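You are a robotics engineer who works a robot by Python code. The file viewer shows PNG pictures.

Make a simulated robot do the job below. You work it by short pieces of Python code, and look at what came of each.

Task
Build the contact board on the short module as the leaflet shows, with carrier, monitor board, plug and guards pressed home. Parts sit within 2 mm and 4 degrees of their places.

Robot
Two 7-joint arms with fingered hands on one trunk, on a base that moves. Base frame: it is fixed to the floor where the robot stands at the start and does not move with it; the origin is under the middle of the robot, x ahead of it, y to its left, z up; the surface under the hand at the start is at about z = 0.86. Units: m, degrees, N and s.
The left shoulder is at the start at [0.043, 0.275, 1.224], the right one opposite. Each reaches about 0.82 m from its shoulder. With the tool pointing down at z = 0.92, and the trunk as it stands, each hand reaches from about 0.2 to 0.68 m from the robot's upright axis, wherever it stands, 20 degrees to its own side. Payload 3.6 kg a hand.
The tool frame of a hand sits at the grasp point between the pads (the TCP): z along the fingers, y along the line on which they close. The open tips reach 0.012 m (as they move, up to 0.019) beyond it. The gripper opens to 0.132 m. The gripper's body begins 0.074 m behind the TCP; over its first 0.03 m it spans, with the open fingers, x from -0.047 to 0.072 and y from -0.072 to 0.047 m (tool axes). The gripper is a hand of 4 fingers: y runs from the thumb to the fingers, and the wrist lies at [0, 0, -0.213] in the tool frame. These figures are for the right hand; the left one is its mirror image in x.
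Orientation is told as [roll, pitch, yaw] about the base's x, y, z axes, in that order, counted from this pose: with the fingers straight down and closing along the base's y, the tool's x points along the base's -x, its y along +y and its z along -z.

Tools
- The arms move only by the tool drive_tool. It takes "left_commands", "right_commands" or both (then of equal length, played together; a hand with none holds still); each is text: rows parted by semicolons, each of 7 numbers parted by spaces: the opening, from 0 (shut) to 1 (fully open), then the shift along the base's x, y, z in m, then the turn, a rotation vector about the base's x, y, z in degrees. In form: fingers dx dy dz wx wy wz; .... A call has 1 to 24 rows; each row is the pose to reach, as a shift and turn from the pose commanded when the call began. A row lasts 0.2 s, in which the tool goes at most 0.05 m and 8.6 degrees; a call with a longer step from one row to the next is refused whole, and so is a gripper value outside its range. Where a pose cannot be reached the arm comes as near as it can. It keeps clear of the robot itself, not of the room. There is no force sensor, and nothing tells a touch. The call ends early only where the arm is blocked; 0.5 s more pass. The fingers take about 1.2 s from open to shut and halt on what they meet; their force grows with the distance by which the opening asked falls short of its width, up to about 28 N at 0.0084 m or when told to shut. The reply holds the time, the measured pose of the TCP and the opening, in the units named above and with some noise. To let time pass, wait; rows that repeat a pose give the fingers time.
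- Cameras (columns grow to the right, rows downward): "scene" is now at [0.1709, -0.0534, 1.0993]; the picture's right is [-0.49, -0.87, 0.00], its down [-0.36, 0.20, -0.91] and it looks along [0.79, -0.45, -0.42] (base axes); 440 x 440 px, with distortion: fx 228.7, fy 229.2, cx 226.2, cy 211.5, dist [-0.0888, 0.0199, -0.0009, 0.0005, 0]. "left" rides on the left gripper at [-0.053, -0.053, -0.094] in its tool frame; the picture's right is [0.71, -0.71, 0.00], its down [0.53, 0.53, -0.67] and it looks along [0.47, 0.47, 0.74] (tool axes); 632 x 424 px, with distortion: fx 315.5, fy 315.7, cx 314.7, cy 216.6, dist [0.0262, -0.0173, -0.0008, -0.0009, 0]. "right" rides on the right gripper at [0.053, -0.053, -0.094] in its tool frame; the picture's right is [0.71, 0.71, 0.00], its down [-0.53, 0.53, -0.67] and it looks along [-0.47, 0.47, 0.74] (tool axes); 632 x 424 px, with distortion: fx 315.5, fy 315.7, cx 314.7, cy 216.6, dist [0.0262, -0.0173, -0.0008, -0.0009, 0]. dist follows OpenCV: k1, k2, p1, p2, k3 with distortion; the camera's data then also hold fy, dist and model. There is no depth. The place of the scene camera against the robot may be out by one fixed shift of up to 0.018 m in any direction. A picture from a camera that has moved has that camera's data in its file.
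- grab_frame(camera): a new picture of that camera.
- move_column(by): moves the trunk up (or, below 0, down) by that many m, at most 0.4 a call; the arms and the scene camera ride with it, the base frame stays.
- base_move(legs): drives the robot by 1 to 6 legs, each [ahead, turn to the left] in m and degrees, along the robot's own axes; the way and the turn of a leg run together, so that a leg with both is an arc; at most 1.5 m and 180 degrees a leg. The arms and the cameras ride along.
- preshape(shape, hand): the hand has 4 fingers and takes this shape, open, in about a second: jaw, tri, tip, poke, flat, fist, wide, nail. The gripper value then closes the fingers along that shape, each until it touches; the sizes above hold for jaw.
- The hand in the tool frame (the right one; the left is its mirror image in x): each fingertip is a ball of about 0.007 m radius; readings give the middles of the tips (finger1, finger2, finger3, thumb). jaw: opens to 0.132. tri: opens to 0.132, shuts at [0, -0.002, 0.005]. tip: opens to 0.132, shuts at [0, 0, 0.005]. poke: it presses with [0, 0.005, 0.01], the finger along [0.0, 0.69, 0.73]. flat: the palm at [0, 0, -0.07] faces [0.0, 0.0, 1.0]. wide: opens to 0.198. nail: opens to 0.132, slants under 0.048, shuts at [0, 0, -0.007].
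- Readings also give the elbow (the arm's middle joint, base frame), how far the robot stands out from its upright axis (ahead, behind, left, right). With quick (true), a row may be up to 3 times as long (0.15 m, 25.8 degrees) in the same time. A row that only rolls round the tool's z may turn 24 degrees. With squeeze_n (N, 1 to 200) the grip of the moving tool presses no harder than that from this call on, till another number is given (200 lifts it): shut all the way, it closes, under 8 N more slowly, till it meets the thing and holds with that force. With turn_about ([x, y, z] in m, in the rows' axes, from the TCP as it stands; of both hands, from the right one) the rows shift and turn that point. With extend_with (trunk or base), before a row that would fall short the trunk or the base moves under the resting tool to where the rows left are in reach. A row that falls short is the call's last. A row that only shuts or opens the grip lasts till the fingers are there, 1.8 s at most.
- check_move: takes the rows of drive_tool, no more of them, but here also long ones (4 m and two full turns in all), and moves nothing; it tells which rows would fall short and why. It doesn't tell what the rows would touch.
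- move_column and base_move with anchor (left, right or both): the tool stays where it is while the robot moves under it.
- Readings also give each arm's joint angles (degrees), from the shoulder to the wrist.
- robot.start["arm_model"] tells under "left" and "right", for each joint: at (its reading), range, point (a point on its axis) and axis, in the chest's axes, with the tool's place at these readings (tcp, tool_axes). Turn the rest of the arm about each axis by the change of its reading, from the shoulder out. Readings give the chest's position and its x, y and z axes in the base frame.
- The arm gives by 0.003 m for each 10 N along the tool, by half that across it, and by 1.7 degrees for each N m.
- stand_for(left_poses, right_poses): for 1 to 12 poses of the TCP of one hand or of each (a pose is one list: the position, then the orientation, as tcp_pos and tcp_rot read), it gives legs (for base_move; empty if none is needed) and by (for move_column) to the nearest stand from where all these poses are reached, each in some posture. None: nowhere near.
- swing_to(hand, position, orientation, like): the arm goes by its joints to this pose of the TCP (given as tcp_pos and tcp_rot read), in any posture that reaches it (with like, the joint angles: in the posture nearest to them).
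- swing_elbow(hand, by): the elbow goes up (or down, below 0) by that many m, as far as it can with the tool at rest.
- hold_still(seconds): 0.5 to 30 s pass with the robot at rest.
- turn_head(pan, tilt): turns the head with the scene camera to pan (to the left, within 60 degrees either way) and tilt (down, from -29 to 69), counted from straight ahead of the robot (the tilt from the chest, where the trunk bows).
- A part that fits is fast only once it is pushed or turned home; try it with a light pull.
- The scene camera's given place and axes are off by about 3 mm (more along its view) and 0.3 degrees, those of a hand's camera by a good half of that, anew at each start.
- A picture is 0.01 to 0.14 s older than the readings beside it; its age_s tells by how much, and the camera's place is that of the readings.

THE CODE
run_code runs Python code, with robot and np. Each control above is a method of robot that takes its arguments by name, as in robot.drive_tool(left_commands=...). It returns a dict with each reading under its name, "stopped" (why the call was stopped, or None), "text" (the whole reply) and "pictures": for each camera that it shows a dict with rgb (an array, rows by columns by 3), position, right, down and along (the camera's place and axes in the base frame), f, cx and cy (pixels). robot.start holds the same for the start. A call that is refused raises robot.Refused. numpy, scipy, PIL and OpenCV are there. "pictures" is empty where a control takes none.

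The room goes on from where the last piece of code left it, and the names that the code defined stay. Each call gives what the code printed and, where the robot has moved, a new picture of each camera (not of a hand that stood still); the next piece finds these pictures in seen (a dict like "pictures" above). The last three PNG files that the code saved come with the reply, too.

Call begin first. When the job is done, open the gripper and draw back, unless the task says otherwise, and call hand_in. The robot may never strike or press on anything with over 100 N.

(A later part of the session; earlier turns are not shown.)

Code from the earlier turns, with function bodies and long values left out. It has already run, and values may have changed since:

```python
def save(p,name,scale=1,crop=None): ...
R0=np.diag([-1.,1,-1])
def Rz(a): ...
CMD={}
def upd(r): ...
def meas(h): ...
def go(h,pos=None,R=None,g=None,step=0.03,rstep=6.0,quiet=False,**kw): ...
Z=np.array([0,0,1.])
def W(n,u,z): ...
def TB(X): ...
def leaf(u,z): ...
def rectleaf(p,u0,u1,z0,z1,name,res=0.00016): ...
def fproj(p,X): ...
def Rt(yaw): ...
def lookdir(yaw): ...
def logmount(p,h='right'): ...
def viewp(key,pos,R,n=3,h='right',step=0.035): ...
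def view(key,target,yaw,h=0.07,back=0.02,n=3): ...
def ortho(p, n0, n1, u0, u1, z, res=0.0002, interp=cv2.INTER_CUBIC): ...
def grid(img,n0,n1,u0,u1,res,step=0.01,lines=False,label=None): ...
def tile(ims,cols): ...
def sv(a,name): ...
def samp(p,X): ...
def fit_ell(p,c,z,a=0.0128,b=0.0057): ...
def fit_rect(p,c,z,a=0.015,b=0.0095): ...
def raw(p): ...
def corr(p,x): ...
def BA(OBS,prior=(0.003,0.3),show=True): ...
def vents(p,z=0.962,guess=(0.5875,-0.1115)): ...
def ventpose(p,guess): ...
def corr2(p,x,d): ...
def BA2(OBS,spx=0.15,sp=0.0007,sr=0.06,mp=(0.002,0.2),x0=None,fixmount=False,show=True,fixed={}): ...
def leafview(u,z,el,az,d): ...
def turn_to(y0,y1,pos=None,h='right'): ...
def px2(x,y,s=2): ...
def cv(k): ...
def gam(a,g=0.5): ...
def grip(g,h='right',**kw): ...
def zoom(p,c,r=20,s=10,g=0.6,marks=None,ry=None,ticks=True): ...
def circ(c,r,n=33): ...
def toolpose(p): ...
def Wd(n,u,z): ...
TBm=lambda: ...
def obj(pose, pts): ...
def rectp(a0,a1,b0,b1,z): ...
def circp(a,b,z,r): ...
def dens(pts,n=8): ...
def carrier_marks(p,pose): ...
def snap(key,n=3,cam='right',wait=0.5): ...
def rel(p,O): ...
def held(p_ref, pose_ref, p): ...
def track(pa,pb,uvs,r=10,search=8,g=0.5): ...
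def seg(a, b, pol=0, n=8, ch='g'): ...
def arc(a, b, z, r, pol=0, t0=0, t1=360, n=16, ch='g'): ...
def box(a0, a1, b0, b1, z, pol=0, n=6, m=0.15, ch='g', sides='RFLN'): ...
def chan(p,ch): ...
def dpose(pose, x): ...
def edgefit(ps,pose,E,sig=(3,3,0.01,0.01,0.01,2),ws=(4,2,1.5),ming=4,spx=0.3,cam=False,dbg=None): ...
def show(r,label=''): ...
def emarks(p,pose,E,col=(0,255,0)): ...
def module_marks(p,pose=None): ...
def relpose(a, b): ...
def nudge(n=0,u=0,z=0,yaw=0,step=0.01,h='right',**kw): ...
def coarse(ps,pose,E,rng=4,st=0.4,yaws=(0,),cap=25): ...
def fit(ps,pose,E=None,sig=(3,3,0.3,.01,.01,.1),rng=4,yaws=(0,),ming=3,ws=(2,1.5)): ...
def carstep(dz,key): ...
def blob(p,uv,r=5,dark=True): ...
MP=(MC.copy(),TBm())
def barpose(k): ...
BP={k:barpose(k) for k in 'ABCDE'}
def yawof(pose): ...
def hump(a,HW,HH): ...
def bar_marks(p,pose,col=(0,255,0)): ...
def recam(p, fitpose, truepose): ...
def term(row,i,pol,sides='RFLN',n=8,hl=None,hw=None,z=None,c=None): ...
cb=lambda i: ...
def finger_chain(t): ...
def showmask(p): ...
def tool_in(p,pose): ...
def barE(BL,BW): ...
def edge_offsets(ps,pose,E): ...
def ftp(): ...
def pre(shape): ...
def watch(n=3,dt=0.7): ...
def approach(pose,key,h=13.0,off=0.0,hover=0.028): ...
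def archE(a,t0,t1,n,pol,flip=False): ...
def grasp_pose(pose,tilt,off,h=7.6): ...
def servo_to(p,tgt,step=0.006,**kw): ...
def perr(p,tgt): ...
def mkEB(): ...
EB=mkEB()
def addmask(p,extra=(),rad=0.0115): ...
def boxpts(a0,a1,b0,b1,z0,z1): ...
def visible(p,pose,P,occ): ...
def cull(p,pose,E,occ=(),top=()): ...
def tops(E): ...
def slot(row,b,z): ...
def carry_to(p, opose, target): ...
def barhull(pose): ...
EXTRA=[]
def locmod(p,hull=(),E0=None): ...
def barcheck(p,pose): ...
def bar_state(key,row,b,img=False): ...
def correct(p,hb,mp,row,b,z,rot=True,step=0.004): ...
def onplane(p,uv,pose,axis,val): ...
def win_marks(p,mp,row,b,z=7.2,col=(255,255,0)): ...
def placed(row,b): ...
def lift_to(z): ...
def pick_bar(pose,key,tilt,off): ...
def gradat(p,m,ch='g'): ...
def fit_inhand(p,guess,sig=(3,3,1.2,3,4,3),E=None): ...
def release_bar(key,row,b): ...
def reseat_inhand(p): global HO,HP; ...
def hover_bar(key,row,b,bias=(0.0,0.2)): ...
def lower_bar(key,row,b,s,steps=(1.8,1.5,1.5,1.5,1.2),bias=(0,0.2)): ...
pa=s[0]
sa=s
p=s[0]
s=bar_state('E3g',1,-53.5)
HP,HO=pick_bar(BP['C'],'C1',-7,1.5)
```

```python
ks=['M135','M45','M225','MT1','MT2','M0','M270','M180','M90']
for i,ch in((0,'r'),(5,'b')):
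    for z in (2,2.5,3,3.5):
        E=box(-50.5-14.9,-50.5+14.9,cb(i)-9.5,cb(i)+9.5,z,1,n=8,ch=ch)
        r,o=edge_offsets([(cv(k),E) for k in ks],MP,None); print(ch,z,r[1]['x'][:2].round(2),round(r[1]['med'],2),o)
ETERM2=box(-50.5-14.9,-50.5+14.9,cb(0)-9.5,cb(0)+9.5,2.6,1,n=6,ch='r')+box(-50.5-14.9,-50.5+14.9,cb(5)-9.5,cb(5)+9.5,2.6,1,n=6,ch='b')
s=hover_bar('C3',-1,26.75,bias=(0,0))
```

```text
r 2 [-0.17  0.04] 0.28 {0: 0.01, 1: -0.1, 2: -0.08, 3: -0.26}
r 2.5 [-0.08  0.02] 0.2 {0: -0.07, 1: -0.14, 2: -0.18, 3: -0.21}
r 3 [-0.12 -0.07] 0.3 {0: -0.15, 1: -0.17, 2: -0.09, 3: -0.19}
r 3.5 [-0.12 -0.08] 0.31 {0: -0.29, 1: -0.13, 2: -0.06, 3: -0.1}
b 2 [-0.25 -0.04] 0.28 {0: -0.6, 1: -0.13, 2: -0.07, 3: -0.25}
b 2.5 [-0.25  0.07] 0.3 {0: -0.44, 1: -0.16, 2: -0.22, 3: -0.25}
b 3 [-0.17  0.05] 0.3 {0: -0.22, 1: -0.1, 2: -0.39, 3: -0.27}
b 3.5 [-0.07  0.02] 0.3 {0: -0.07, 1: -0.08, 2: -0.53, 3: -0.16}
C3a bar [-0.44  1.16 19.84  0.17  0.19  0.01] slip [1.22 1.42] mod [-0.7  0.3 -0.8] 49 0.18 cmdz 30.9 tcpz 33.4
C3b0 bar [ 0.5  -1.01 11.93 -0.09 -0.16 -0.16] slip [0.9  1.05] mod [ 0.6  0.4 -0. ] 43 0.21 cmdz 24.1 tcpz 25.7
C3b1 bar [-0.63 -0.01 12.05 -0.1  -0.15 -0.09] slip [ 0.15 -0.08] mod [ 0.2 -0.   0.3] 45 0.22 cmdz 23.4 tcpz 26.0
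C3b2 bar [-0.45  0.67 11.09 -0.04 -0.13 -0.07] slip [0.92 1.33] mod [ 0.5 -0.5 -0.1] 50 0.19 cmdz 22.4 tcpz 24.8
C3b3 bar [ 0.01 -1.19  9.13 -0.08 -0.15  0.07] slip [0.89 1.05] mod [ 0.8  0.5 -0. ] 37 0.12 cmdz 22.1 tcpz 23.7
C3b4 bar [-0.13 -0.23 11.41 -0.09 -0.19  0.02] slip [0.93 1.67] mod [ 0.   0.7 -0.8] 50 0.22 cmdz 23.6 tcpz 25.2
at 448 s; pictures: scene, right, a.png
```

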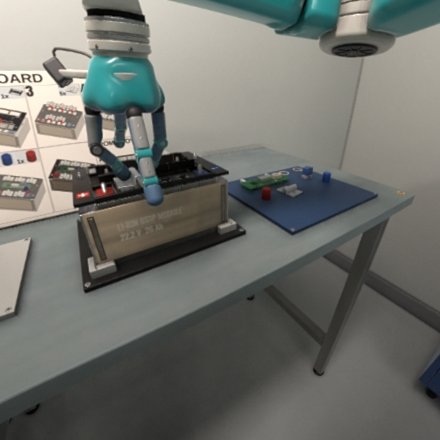

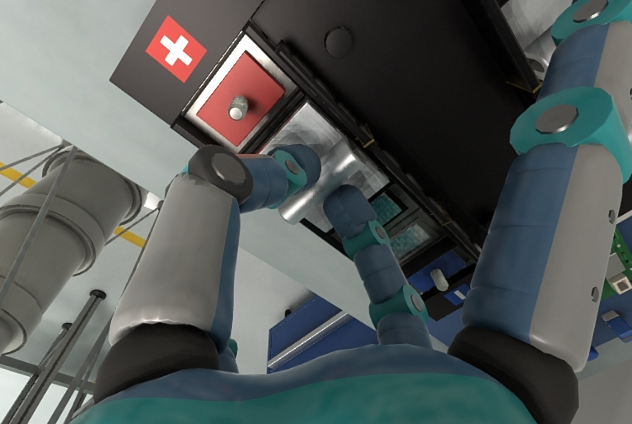

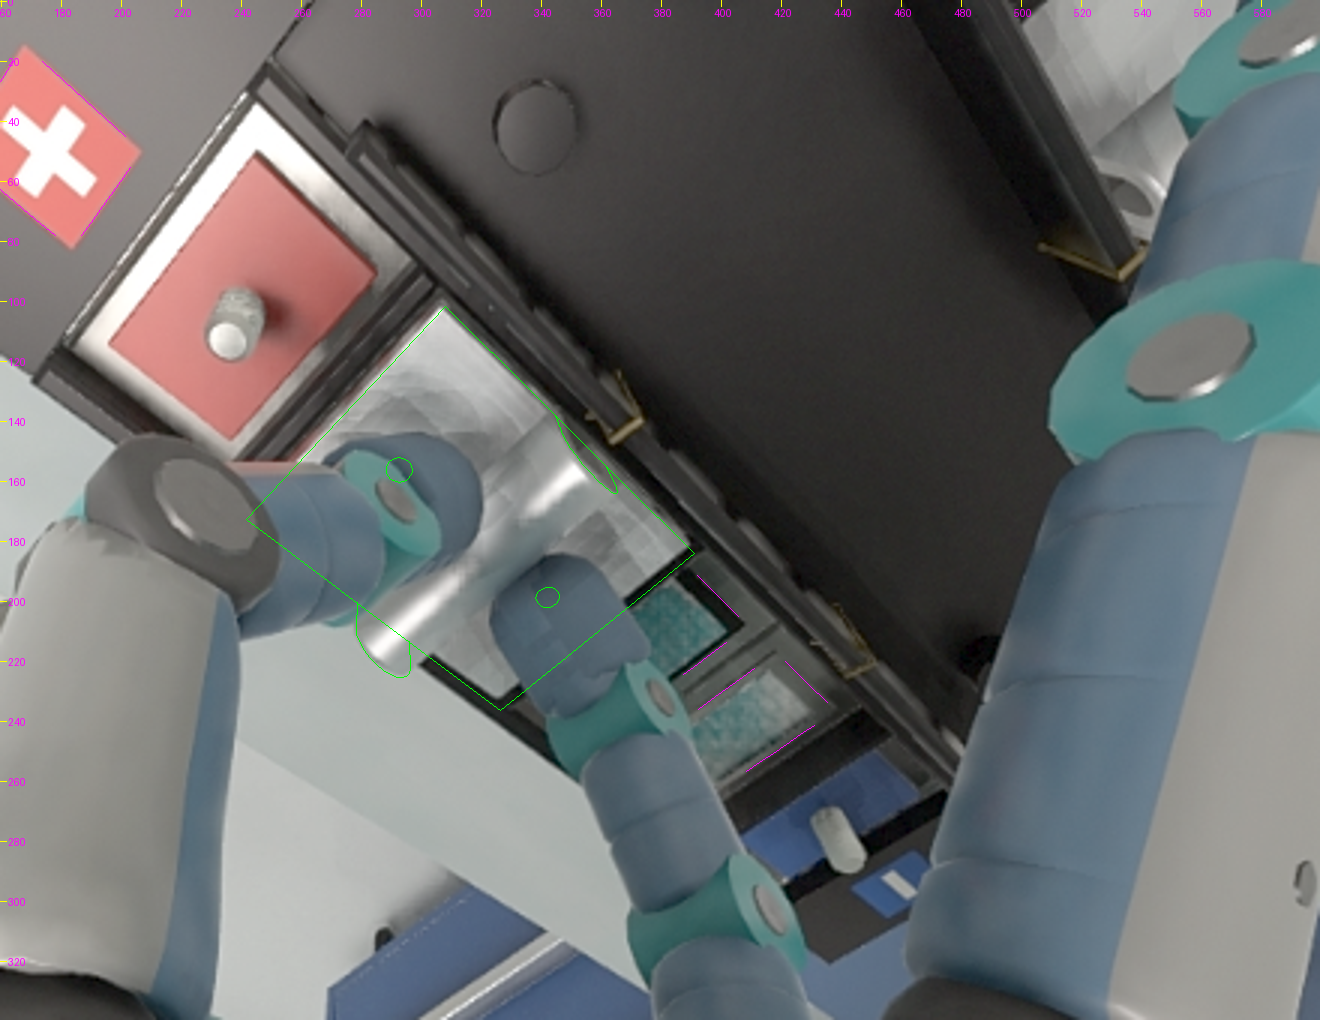

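```python
ETERM2=box(-50.5-15.05,-50.5+15.05,cb(0)-9.6,cb(0)+9.6,2.5,1,n=6,ch='r')+box(-50.5-15.05,-50.5+15.05,cb(5)-9.6,cb(5)+9.6,2.6,1,n=6,ch='b')
EXTRA+=ETERM2
ftp()
p=addmask(snap('C4',5)); hb=held(HP,HO,p); r=fit_inhand(p,hb); show(r)
sv(tile([zoom(p,(320,168),82,4,0.8),zoom(p,(320,168),82,4,0.8,bar_marks(p,r[0])+[([m[3]],(255,0,0)) for m in r[1]['M']]),zoom(HP,(320,168),82,4,0.8)],2),'a.png')
```

```text
448.0 0.0081 [[92.0, 0.2, -4.6], [-0.4, 11.2, 5.2], [-87.0, -0.6, -1.8], [0.7, -10.7, 4.4]]
 x [-0.45 -0.2  -2.17  1.    0.31  0.65] n 35 med 0.10 {0: (-0.05, 8), 1: (0.35, 3), 2: (-0.0, 5), 3: (-0.05, 4), 5: (0.06, 6), 8: (0.0, 4), 9: (-0.03, 5)}
at 449 s; pictures: scene, a.png
```

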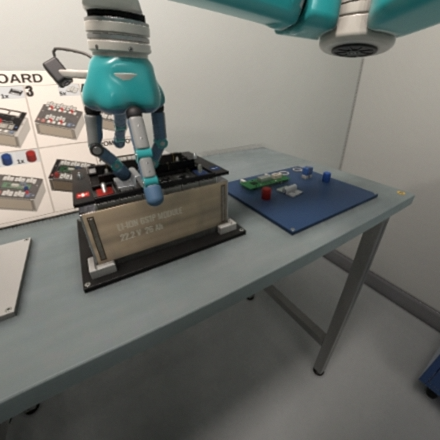

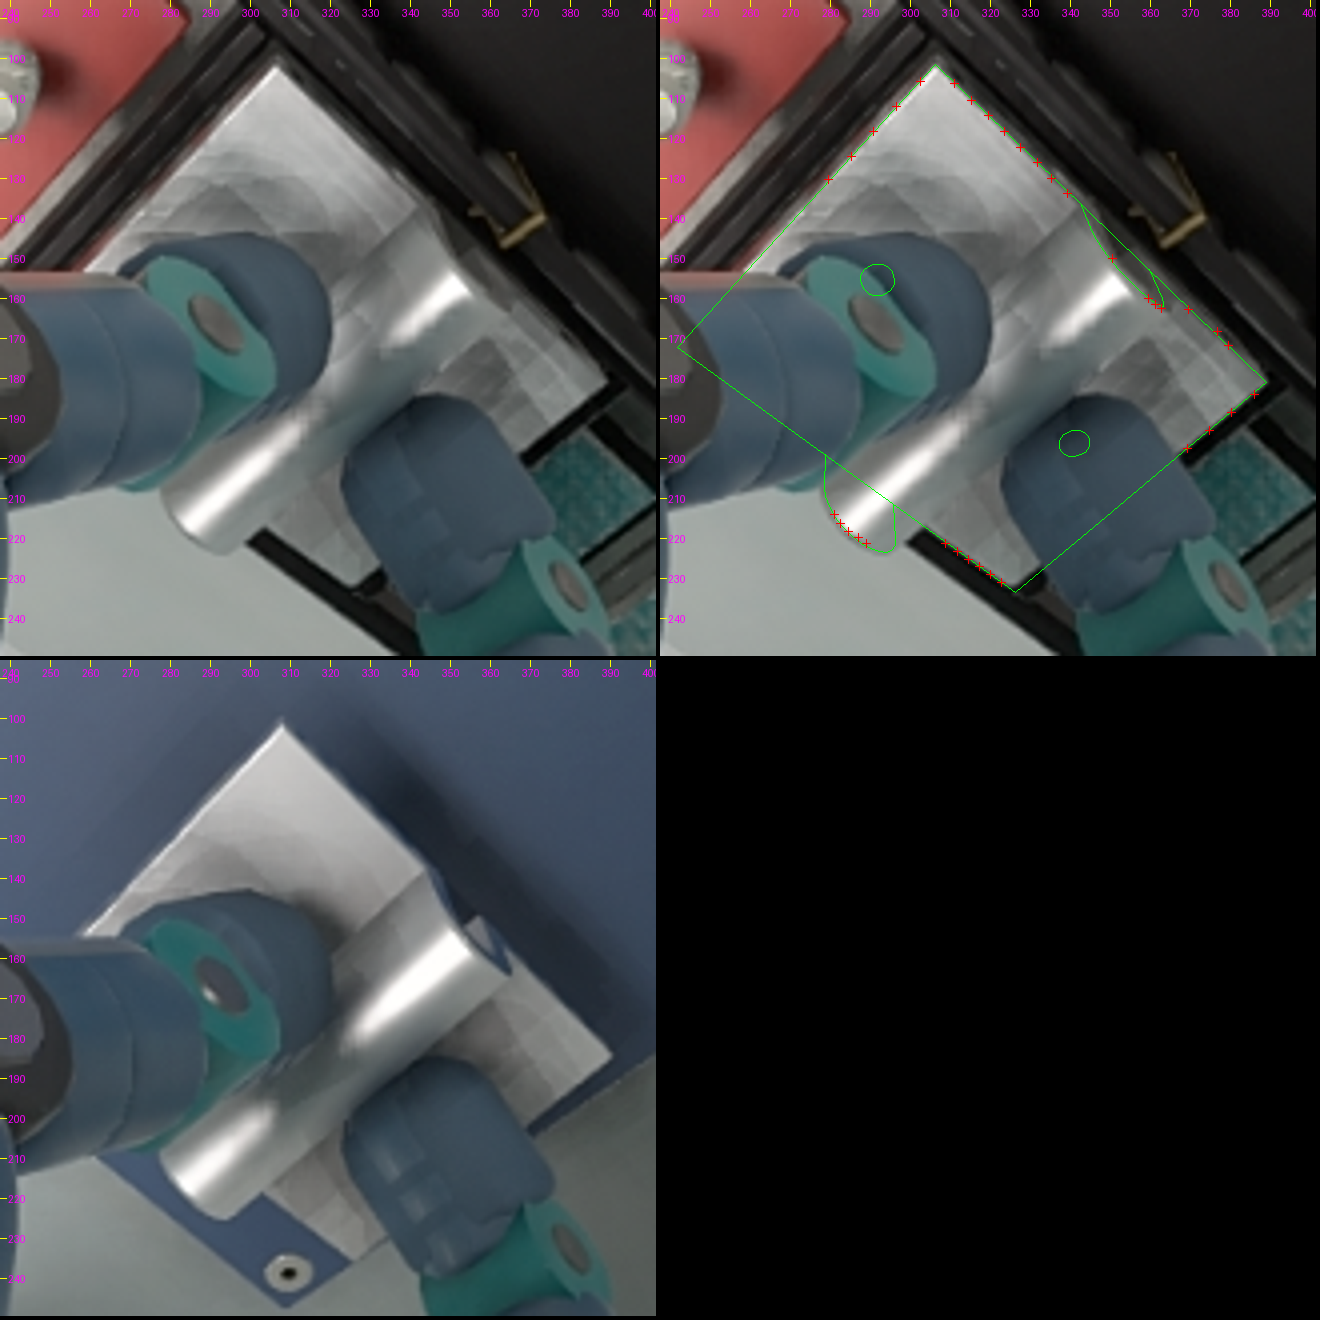

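```python
r=edgefit(p,dpose(hb,[0,0.5,-0.8,1,0,0.5]),EB,sig=(.3,1,.15,2,2,2),ws=(2.5,1.5),ming=2.5); print(relpose(r[0],hb),r[1]['med'],r[1]['n'])
HP,HO=p,r[0]
s=bar_state('C4a',-1,26.75)
p,hb,mp,e=s
servo_to(p,carry_to(p,hb,(obj(mp,(-50.5+0.3*e[0],26.75+0.3*e[1],10.5))[0],mp[1])),step=0.004)
s=bar_state('C4b',-1,26.75,True)
s=lower_bar('C4',-1,26.75,s,steps=(1.3,1.3,1.5),bias=(0,0))
```

```text
[-0.04  0.21 -0.88  2.48  0.2   0.85] 0.2495827279412343 39
C4a bar [-0.13  0.   10.53  2.44  0.01  0.83] slip [ 0.05 -0.  ] mod [ 0.   0.7 -0.9] 67 0.2 cmdz 23.6 tcpz 25.1
C4b bar [-0.03 -0.14 10.59 -0.    0.01  0.  ] slip [-0.3  -0.37] mod [-0.5 -0.3 -0.8] 67 0.21 cmdz 23.5 tcpz 25.5
C4c0 bar [-0.29  0.04  8.92  0.07  0.13 -0.02] slip [-1.24 -0.46] mod [-0.1  0.1 -0.6] 68 0.19 cmdz 22.2 tcpz 22.7
C4c1 bar [-0.38  0.37  8.09 -0.01  0.24 -0.1 ] slip [-0.45 -0.48] mod [-0.4  0.9 -0.9] 65 0.27 cmdz 20.9 tcpz 23.2
C4c2 bar [-0.1  -0.25  6.11  0.01  0.07 -0.09] slip [-0.77 -0.81] mod [-0.2 -0.3 -0.9] 63 0.28 cmdz 19.4 tcpz 20.5
453.1 0.0095 [[92.0, 0.2, -4.6], [-0.8, 10.6, 4.0], [-87.0, -0.6, -1.8], [0.7, -10.7, 4.4]]
at 453 s; pictures: scene, right, a.png, b.png
```

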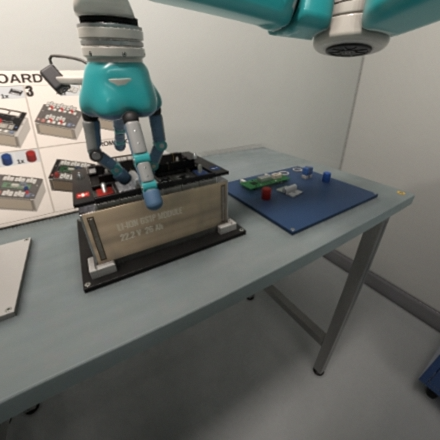

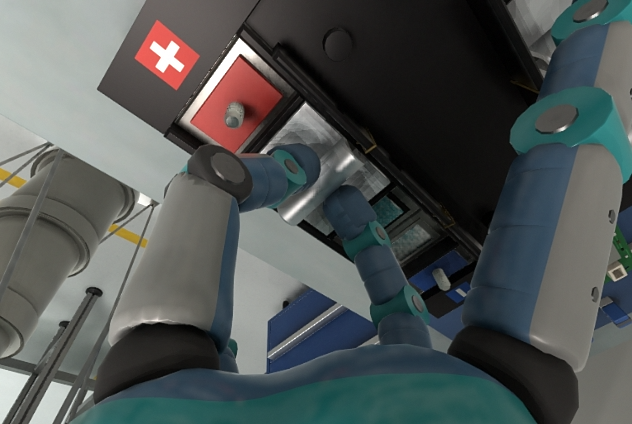

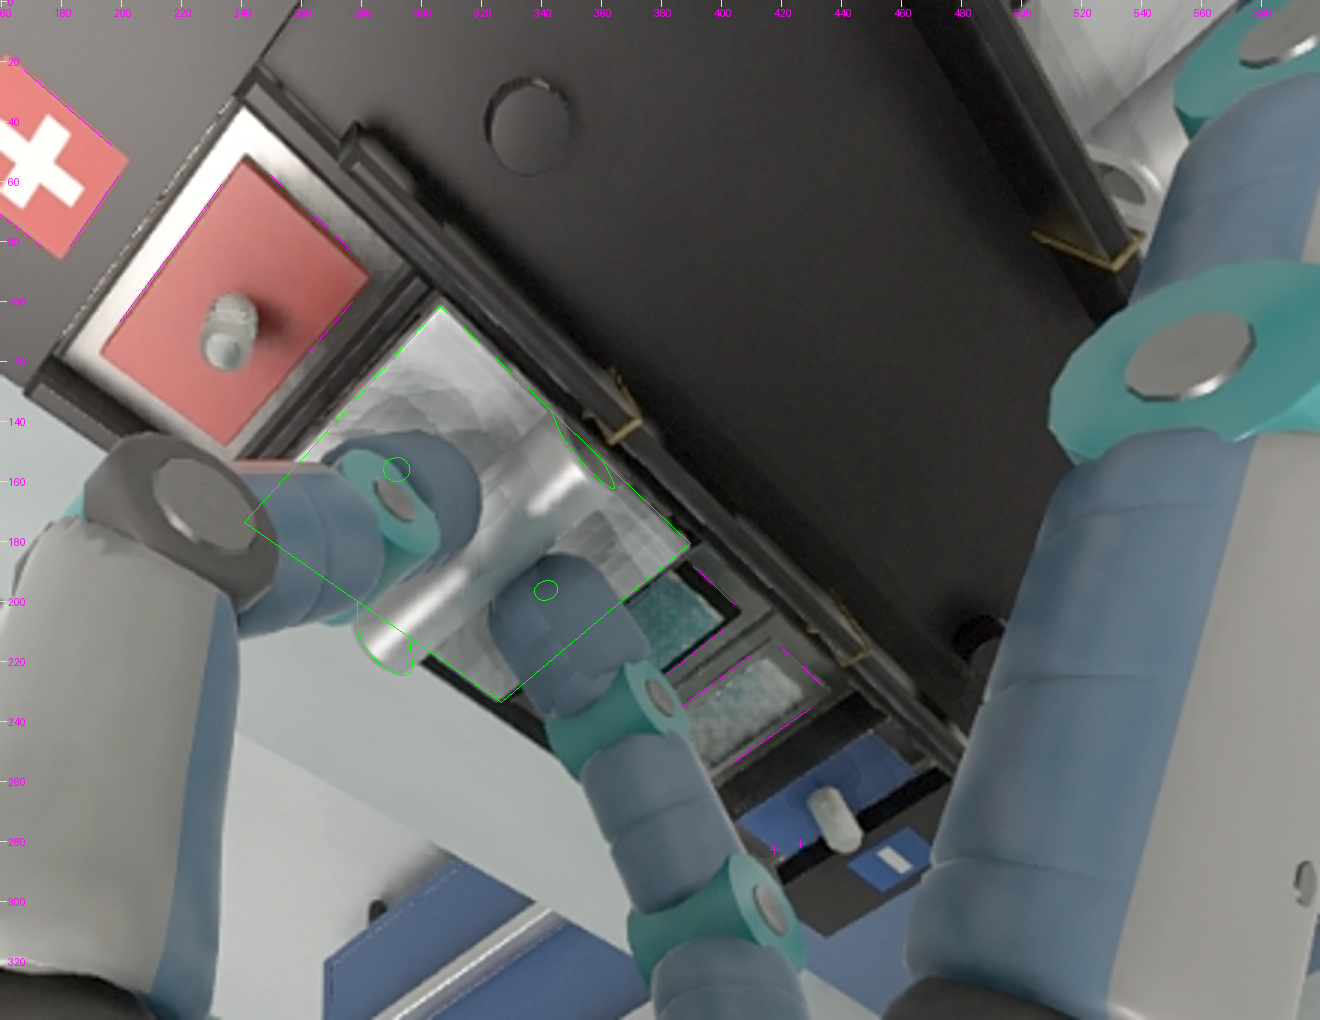

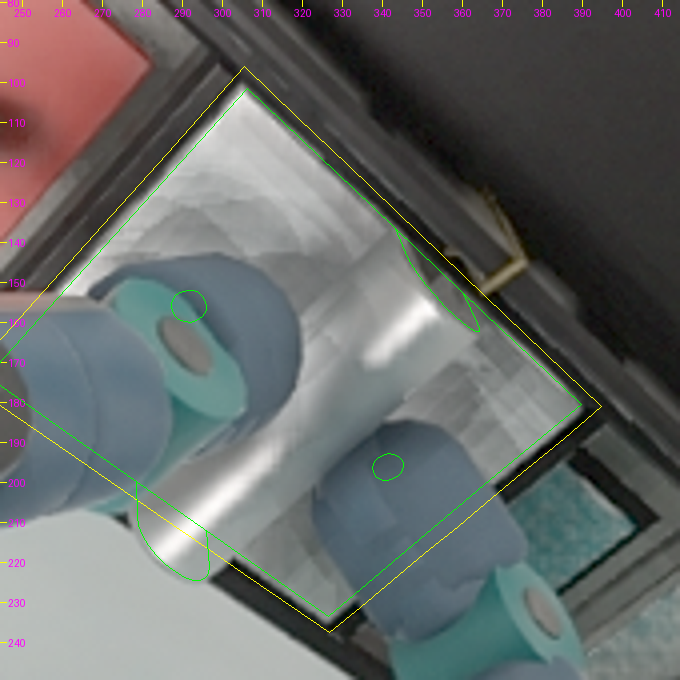

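```python
nudge(0.2,0.2,-1.5,step=0.003); s=bar_state('C4d',-1,26.75)
release_bar('C4',-1,26.75)
```

```text
C4d bar [ 0.15  0.18  5.28  0.05  0.07 -0.04] slip [-0.59 -0.96] mod [0.  1.  0.1] 67 0.2 cmdz 17.9 tcpz 20.3
grip 0.13 t 455.3 w 0.0168 [[0.092, 0.0002, -0.0046], [-0.0001, 0.0161, 0.0053], [-0.0956, 0.0004, -0.0084], [0.0002, -0.0158, 0.0047]]
[ 0.47 -0.06 -1.17 -0.03  0.    0.01] 85 0.21163719363279052
bar off nominal [ 0.13  0.65  0.46 -0.47 -0.56  0.65] 0.16039975747855512
at 458 s; pictures: scene, right, c.png
```

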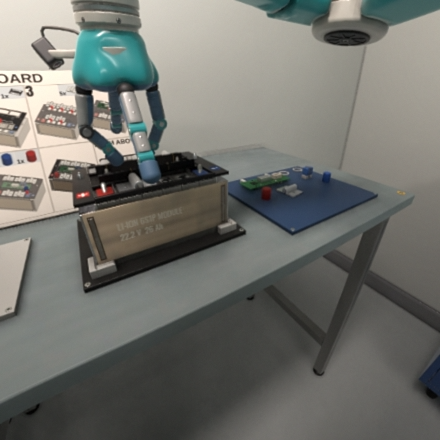

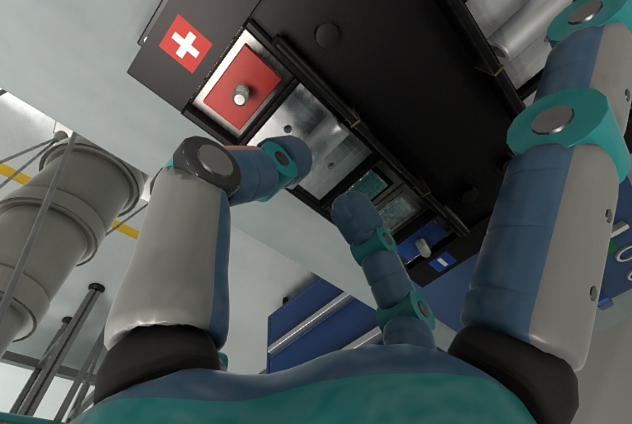

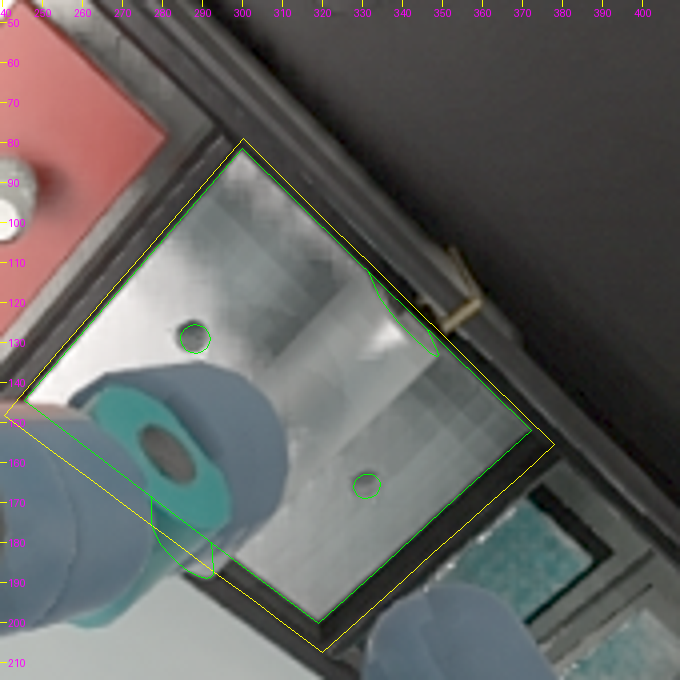

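```python
placed(-1,26.75)
lift_to(1.04)
yD=180+yawof(BP['D'])+45
go('right',np.r_[BP['D'][0][:2],1.04],Rt(yD),step=0.04,rstep=8,quiet=True)
pre('jaw'); grip(0.23,squeeze_n=200); watch(1)
go('right',BP['D'][0]+Z*0.03,step=0.025,quiet=True)
p=addmask(snap('D1')); r=fit(p,BP['D'],EB[:8],sig=(3,3,1,.01,.01,2),rng=3); show(r)
tgt=(r[0][0]+Z*0.0128,r[0][1]@Rz(225)@R0); print(perr(p,tgt))
servo_to(p,tgt)
p=addmask(snap('D2')); r=fit(p,r[0],EB[:8],sig=(3,3,1,.01,.01,2),rng=3); show(r); print(perr(p,(r[0][0]+Z*0.0128,r[0][1]@Rz(225)@R0)))
sv(zoom(p,(320,165),110,4,0.8,bar_marks(p,r[0]),ry=90),'a.png')
```

```text
pre jaw 461.9 0.1265 [[73.7, -0.5, 5.1], [0.0, 71.0, 6.3], [-70.2, 0.2, 6.8], [0.6, -72.3, 6.1]]
grip 0.23 t 464.4 w 0.0284 [[0.0131, 0.0007, 0.0024], [0.0002, 0.0127, 0.002], [-0.0126, 0.0, 0.0024], [0.0, -0.0185, 0.002]]
465.1 0.0294 [[21.5, 0.2, 5.3], [-0.1, 21.7, 4.9], [-21.7, -0.6, 4.9], [-0.4, -22.4, 5.0]]
 x [ 0.02 -0.86  0.52  0.    0.   -0.02] n 65 med 0.10 {0: (-0.11, 5), 1: (-0.03, 4), 2: (0.09, 12), 3: (-0.01, 12), 4: (-0.16, 6), 5: (-0.04, 6), 6: (0.1, 10), 7: (0.25, 10)}
[-1.91  1.42 17.48  0.16  0.09  0.04]
 x [-1.03  1.19 -1.79  0.   -0.   -0.07] n 38 med 0.12 {2: (-0.1, 12), 3: (-0.02, 6), 6: (0.26, 10), 7: (0.24, 10)}
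[ 0.76 -0.34 -0.62  0.17  0.09  0.08]
at 469 s; pictures: scene, right, a.png
```

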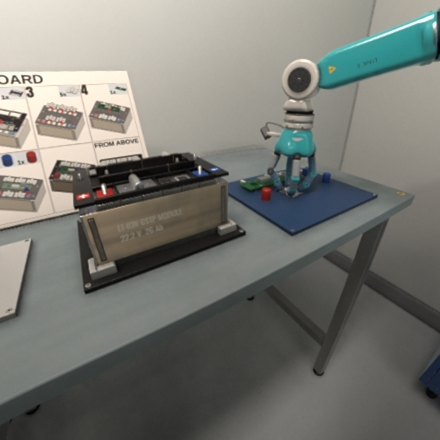

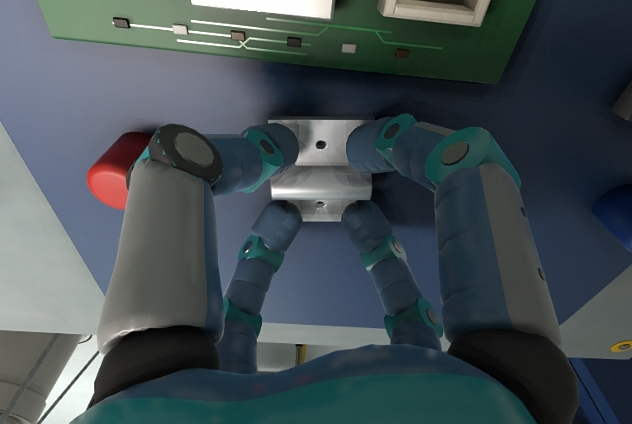

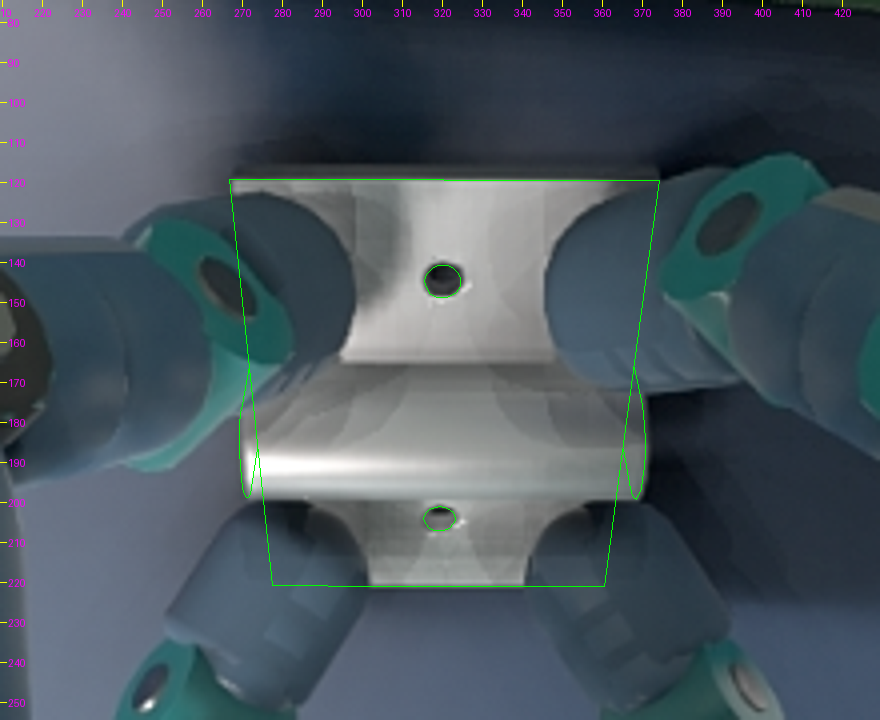

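```python
grip(0.0,squeeze_n=4); watch(1)
z0=CMD['right'][0][2]
nudge(0,0,25,step=0.008)
p=snap('D3',2); save(p,'a.png',1)
go('right',W(0.49,-0.44,z0+0.025),Rt(225),step=0.02,rstep=7,quiet=True)
nudge(0,0,-19,step=0.01); nudge(0,0,-6.2,step=0.003)
upd(robot.hold_still(seconds=0.5)); print(TB(meas('right')[0])*1000)
grip(0.23); watch(1)
nudge(0,0,35,step=0.012)
BP['D']=(W(0.49,-0.44,0.8707),TBm())
p=addmask(snap('D4')); r=fit(p,BP['D'],EB[:8],sig=(3,3,.3,.01,.01,3),rng=4,yaws=(-3,0,3)); show(r); BP['D']=r[0]
sv(zoom(p,(320,145),110,4,0.8,bar_marks(p,r[0]),ry=90),'b.png')
```

```text
grip 0.0 t 469.7 w 0.016 [[0.0142, 0.0005, 0.0044], [-0.0005, 0.0152, 0.0049], [-0.0149, -0.0002, 0.0053], [-0.0007, -0.0139, 0.0044]]
470.4 0.016 [[14.2, 0.5, 4.4], [-0.5, 15.2, 4.9], [-14.9, -0.2, 5.3], [-0.7, -13.9, 4.4]]
[ 489.8093 -438.402   885.    ]
grip 0.23 t 479.0 w 0.0295 [[0.0219, 0.0002, 0.0049], [-0.0004, 0.0223, 0.0068], [-0.0225, -0.0001, 0.0063], [-0.0002, -0.0224, 0.0058]]
479.7 0.0292 [[21.9, 0.2, 4.9], [-0.4, 22.3, 6.8], [-22.5, -0.1, 6.3], [-0.2, -22.4, 5.8]]
 x [-2.41  0.6  -0.3  -0.    0.    0.39] n 59 med 0.10 {0: (-0.11, 8), 2: (-0.09, 12), 3: (0.1, 12), 4: (-0.19, 6), 5: (-0.08, 1), 6: (0.35, 10), 7: (-0.0, 10)}
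at 481 s; pictures: scene, right, a.png, b.png
```

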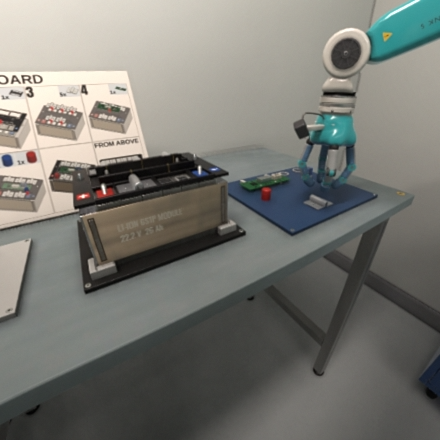

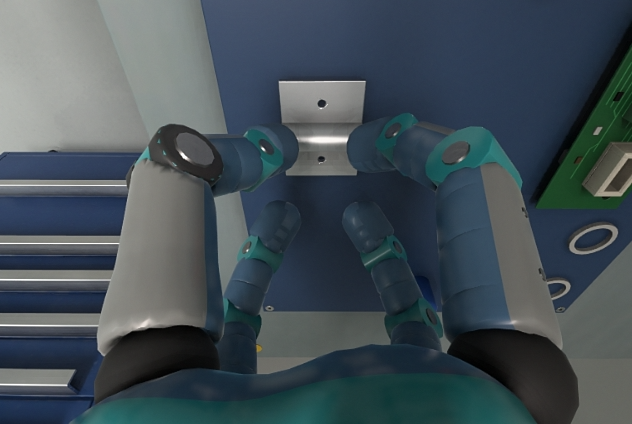

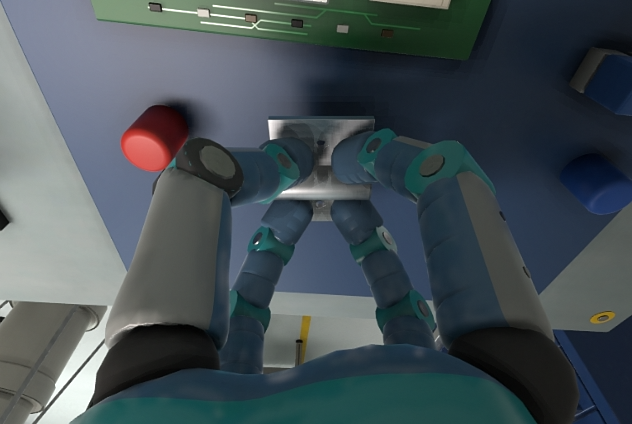

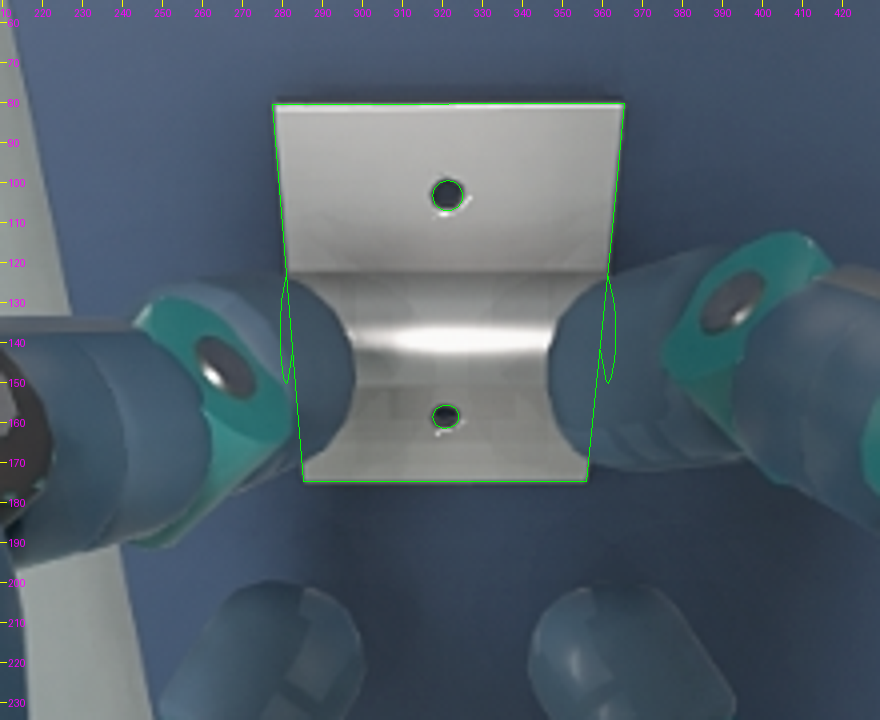

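```python
lift_to(0.98)
go('right',None,Rt(180),rstep=8,quiet=True)
pre('tip'); watch(1); grip(0.14,squeeze_n=200); watch(1)
HP,HO=pick_bar(BP['D'],'D5',-5,1.5)
```

```text
pre tip 484.8 0.1306 [[87.6, 0.3, -2.7], [-0.3, 71.3, 5.7], [-93.5, 0.3, -7.5], [-0.1, -71.6, 5.9]]
485.5 0.132 [[96.2, 0.4, -9.5], [-0.4, 72.4, 5.1], [-95.2, 0.4, -8.2], [0.1, -73.5, 4.8]]
grip 0.14 t 488.0 w 0.0192 [[0.0936, -0.0002, -0.0066], [-0.0003, 0.0153, 0.0052], [-0.0952, 0.0004, -0.0082], [0.0, -0.0152, 0.0054]]
488.7 0.0192 [[93.2, 0.3, -6.8], [-0.3, 15.3, 5.2], [-95.2, 0.4, -8.2], [0.0, -15.2, 5.4]]
grip 0.14 t 488.9 w 0.0192 [[0.0932, 0.0003, -0.0068], [-0.0003, 0.0153, 0.0052], [-0.0952, 0.0004, -0.0082], [0.0, -0.0152, 0.0054]]
 x [ 0.48 -0.88  0.96 -0.    0.    0.01] n 67 med 0.11 {0: (-0.08, 8), 1: (0.02, 8), 2: (-0.05, 8), 3: (0.11, 7), 5: (-0.01, 6), 6: (0.35, 6), 7: (-0.09, 10), 8: (0.22, 7), 9: (-0.0, 7)}
err [ 0.02  0.4  -0.06  0.25  0.    0.09]
grip 0.0 t 494.5 w 0.0076 [[0.0906, -0.0002, -0.0055], [0.0003, 0.0108, 0.0053], [-0.0916, -0.0001, -0.0052], [0.0002, -0.0104, 0.0047]]
496.0 0.0076 [[87.8, -0.1, -3.7], [0.3, 10.8, 5.3], [-87.6, -0.4, -3.4], [0.2, -10.4, 4.7]]
in hand x [-0.08 -0.15 -0.09 -0.21 -0.13  0.13] n 45 med 0.11 {0: (-0.15, 8), 1: (-0.02, 8), 2: (0.02, 5), 3: (0.12, 6), 5: (0.01, 6), 8: (0.11, 5), 9: (0.01, 7)}
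497.6 0.0076 [[88.3, 0.3, -1.6], [0.3, 10.8, 5.3], [-87.6, -0.4, -3.4], [0.2, -10.4, 4.7]]
at 498 s; pictures: scene, right, a.png
```

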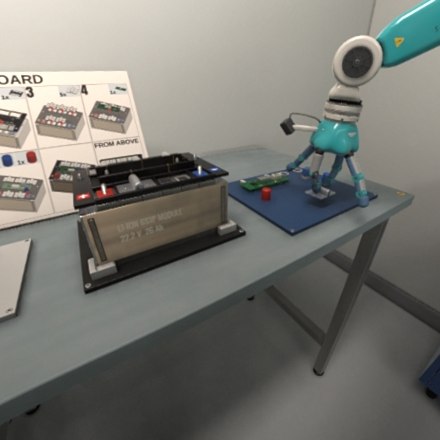

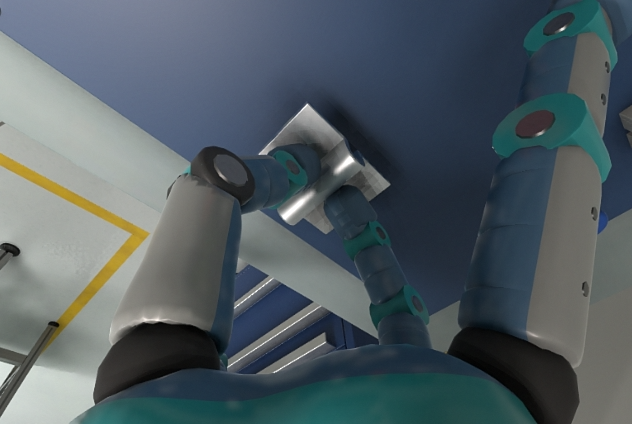

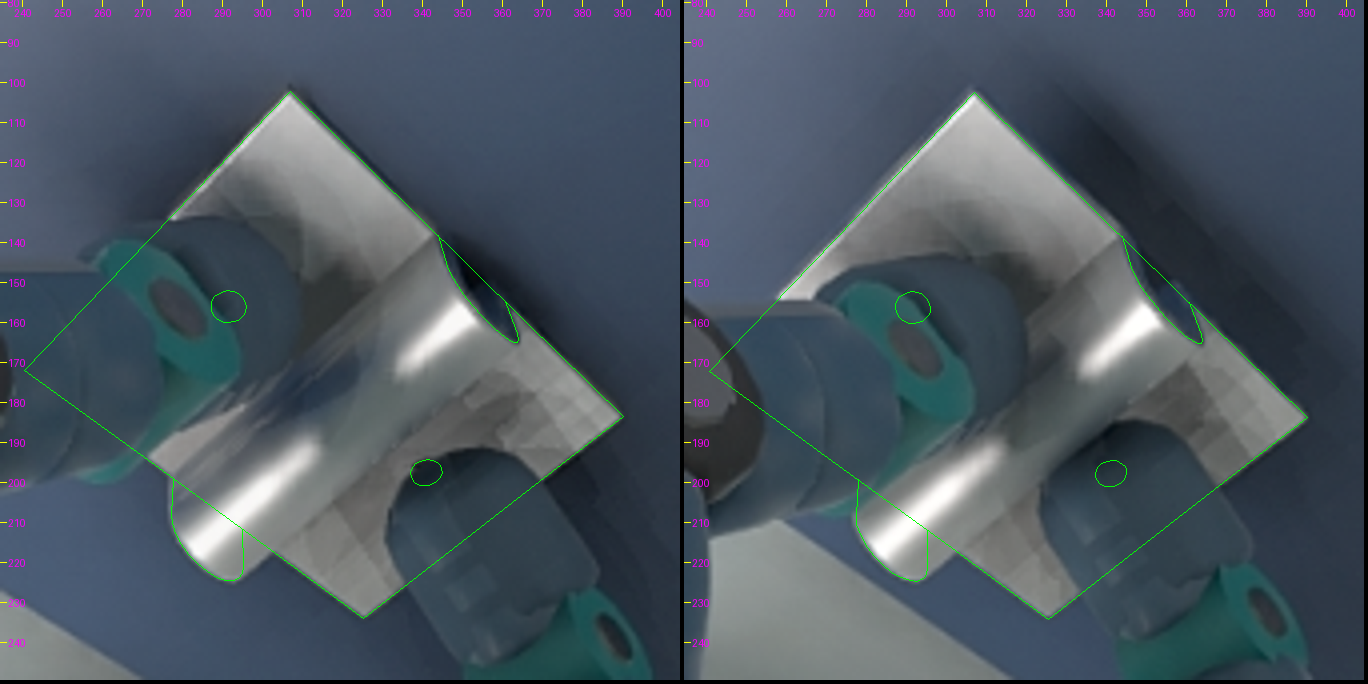

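```python
s=hover_bar('D6',-1,-26.75,bias=(0,0)); ftp()
```

```text
D6a bar [-2.28  0.41 18.81 -0.04  0.28  0.07] slip [ 0.73 -0.06] mod [-0.6 -0.3 -1.2] 37 0.35 cmdz 31.2 tcpz 31.9
D6b0 bar [ 1.7  -0.5  12.79  0.17 -0.21 -0.07] slip [ 0.41 -0.11] mod [-0.6 -0.1 -0.6] 42 0.44 cmdz 25.4 tcpz 24.8
D6b1 bar [ 0.83 -0.72 11.02  0.21 -0.24 -0.01] slip [ 0.42 -0.09] mod [-0.8  0.1 -0.2] 45 0.48 cmdz 23.9 tcpz 25.0
D6b2 bar [ 0.88 -0.63 11.    0.22 -0.26 -0.01] slip [ 0.41 -0.09] mod [-0.9  0.1 -0.1] 43 0.58 cmdz 23.9 tcpz 25.0
D6b3 bar [ 0.52  0.02 11.82  0.07 -0.31 -0.07] slip [ 0.43 -0.16] mod [-0.8  0.5  1. ] 38 0.32 cmdz 23.7 tcpz 24.9
D6b4 bar [-0.08  0.34  9.11  0.18 -0.29 -0.11] slip [0.49 0.16] mod [-1.3  0.3 -0.3] 43 0.35 cmdz 22.5 tcpz 23.2
508.0 0.0079 [[88.3, 0.3, -1.6], [0.3, 10.8, 5.3], [-87.6, -0.4, -3.4], [0.5, -10.5, 5.2]]
at 508 s; pictures: scene, right, a.png
```

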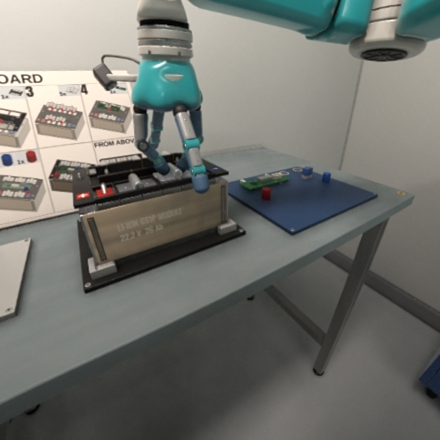

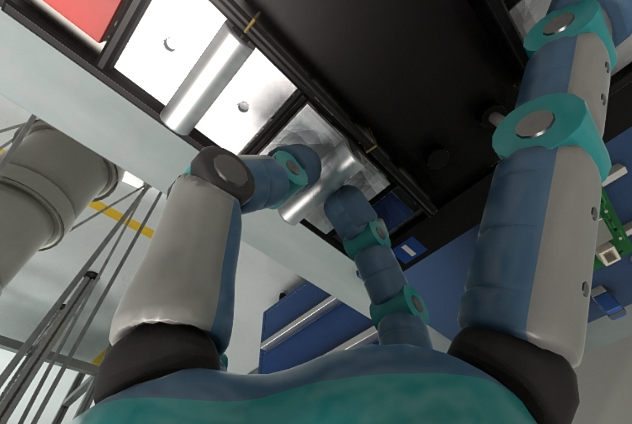

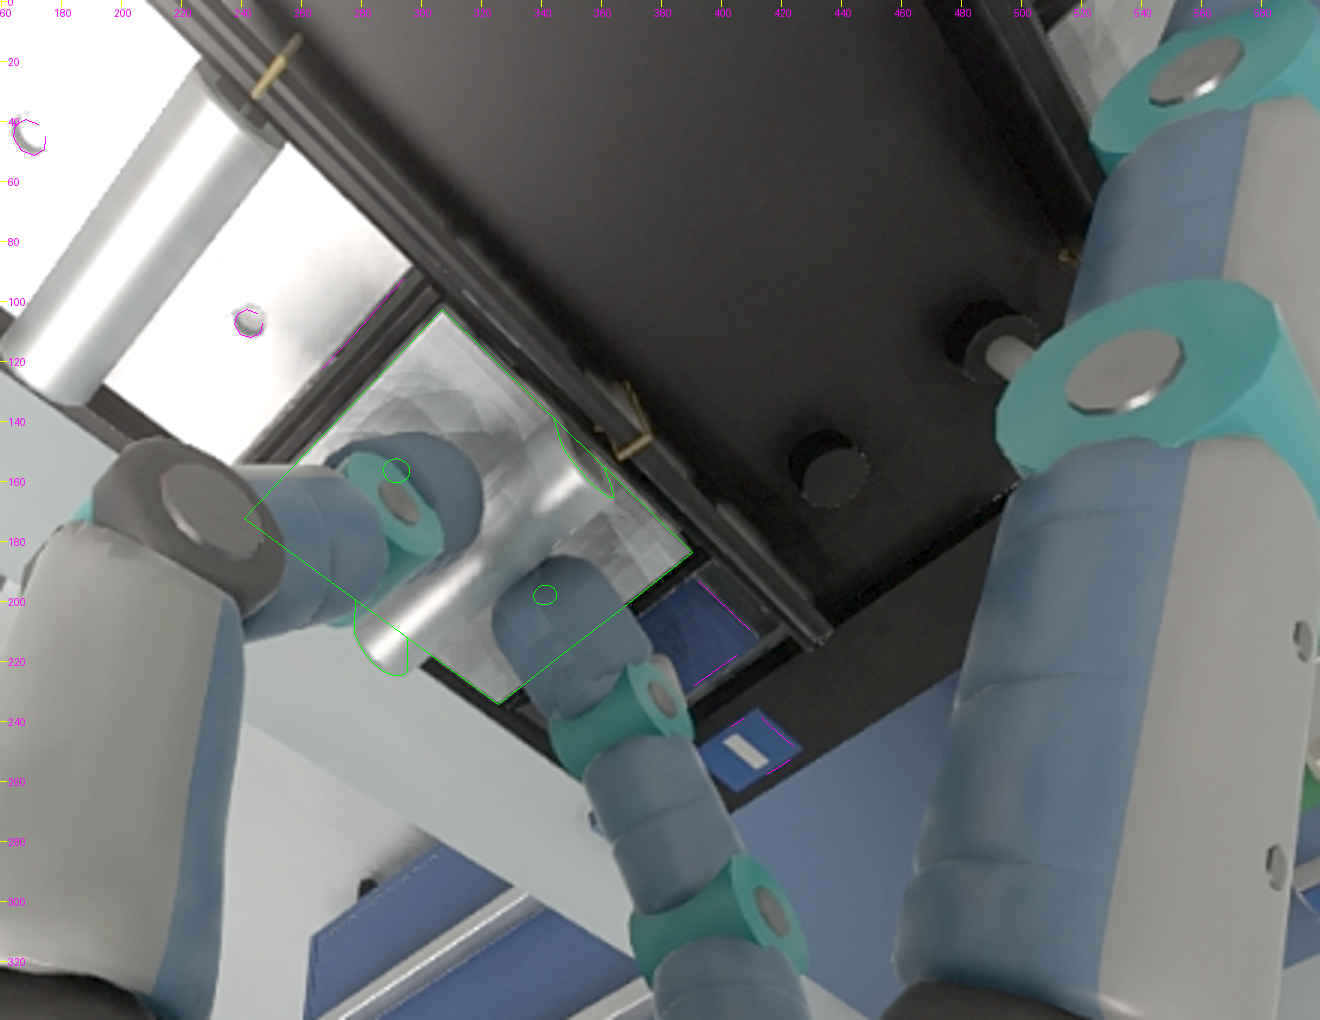

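```python
s=lower_bar('D7',-1,-26.75,s,steps=(1.2,1.3,1.4),bias=(0,0.3))
```

```text
D7c0 bar [-0.37  0.55  8.46  0.17 -0.29 -0.09] slip [0.4  0.29] mod [-0.2 -0.  -0.1] 43 0.49 cmdz 21.3 tcpz 22.9
D7c1 bar [-0.07  0.12  8.29  0.11 -0.41 -0.1 ] slip [0.49 1.2 ] mod [-0.6 -1.1  0.2] 34 0.29 cmdz 20.0 tcpz 20.8
D7c2 bar [ 0.26  0.02  5.71  0.14 -0.3  -0.02] slip [ 0.6 -0.9] mod [-1.   1.5 -0.5] 43 0.45 cmdz 18.6 tcpz 21.1
511.2 0.0084 [[88.3, 0.3, -1.6], [0.0, 12.0, 6.1], [-87.6, -0.4, -3.4], [0.5, -10.5, 5.2]]
at 511 s; pictures: scene, right, b.png
```

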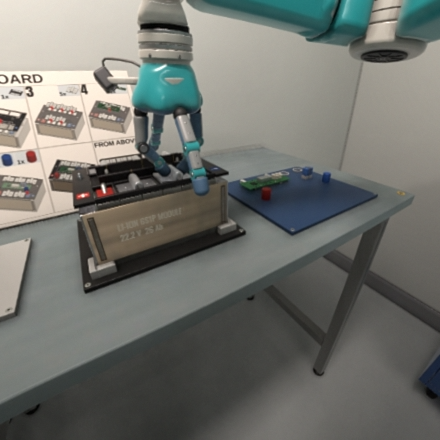

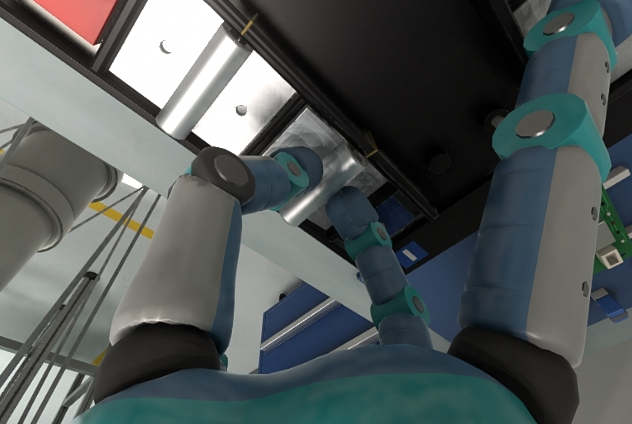

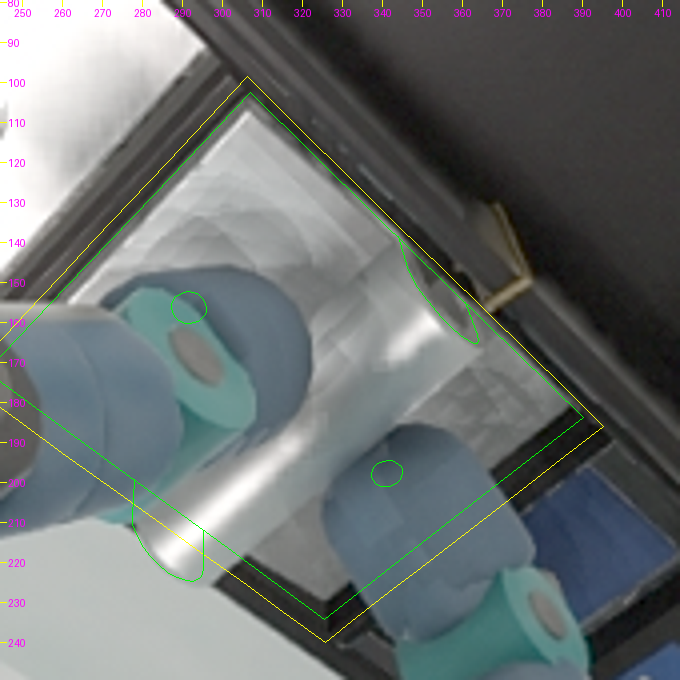

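```python
nudge(0,-0.9,0.3,step=0.003); s=bar_state('D7d',-1,-26.75); p=s[0]
sv(zoom(p,(330,165),85,4,0.55,win_marks(p,s[2],-1,-26.75)+bar_marks(p,s[1])),'b.png')
```

```text
D7d bar [ 0.52 -0.58  6.14  0.17 -0.29 -0.07] slip [ 0.64 -0.35] mod [-0.4  1.3  0.2] 44 0.43 cmdz 18.9 tcpz 19.1
at 512 s; pictures: scene, b.png
```

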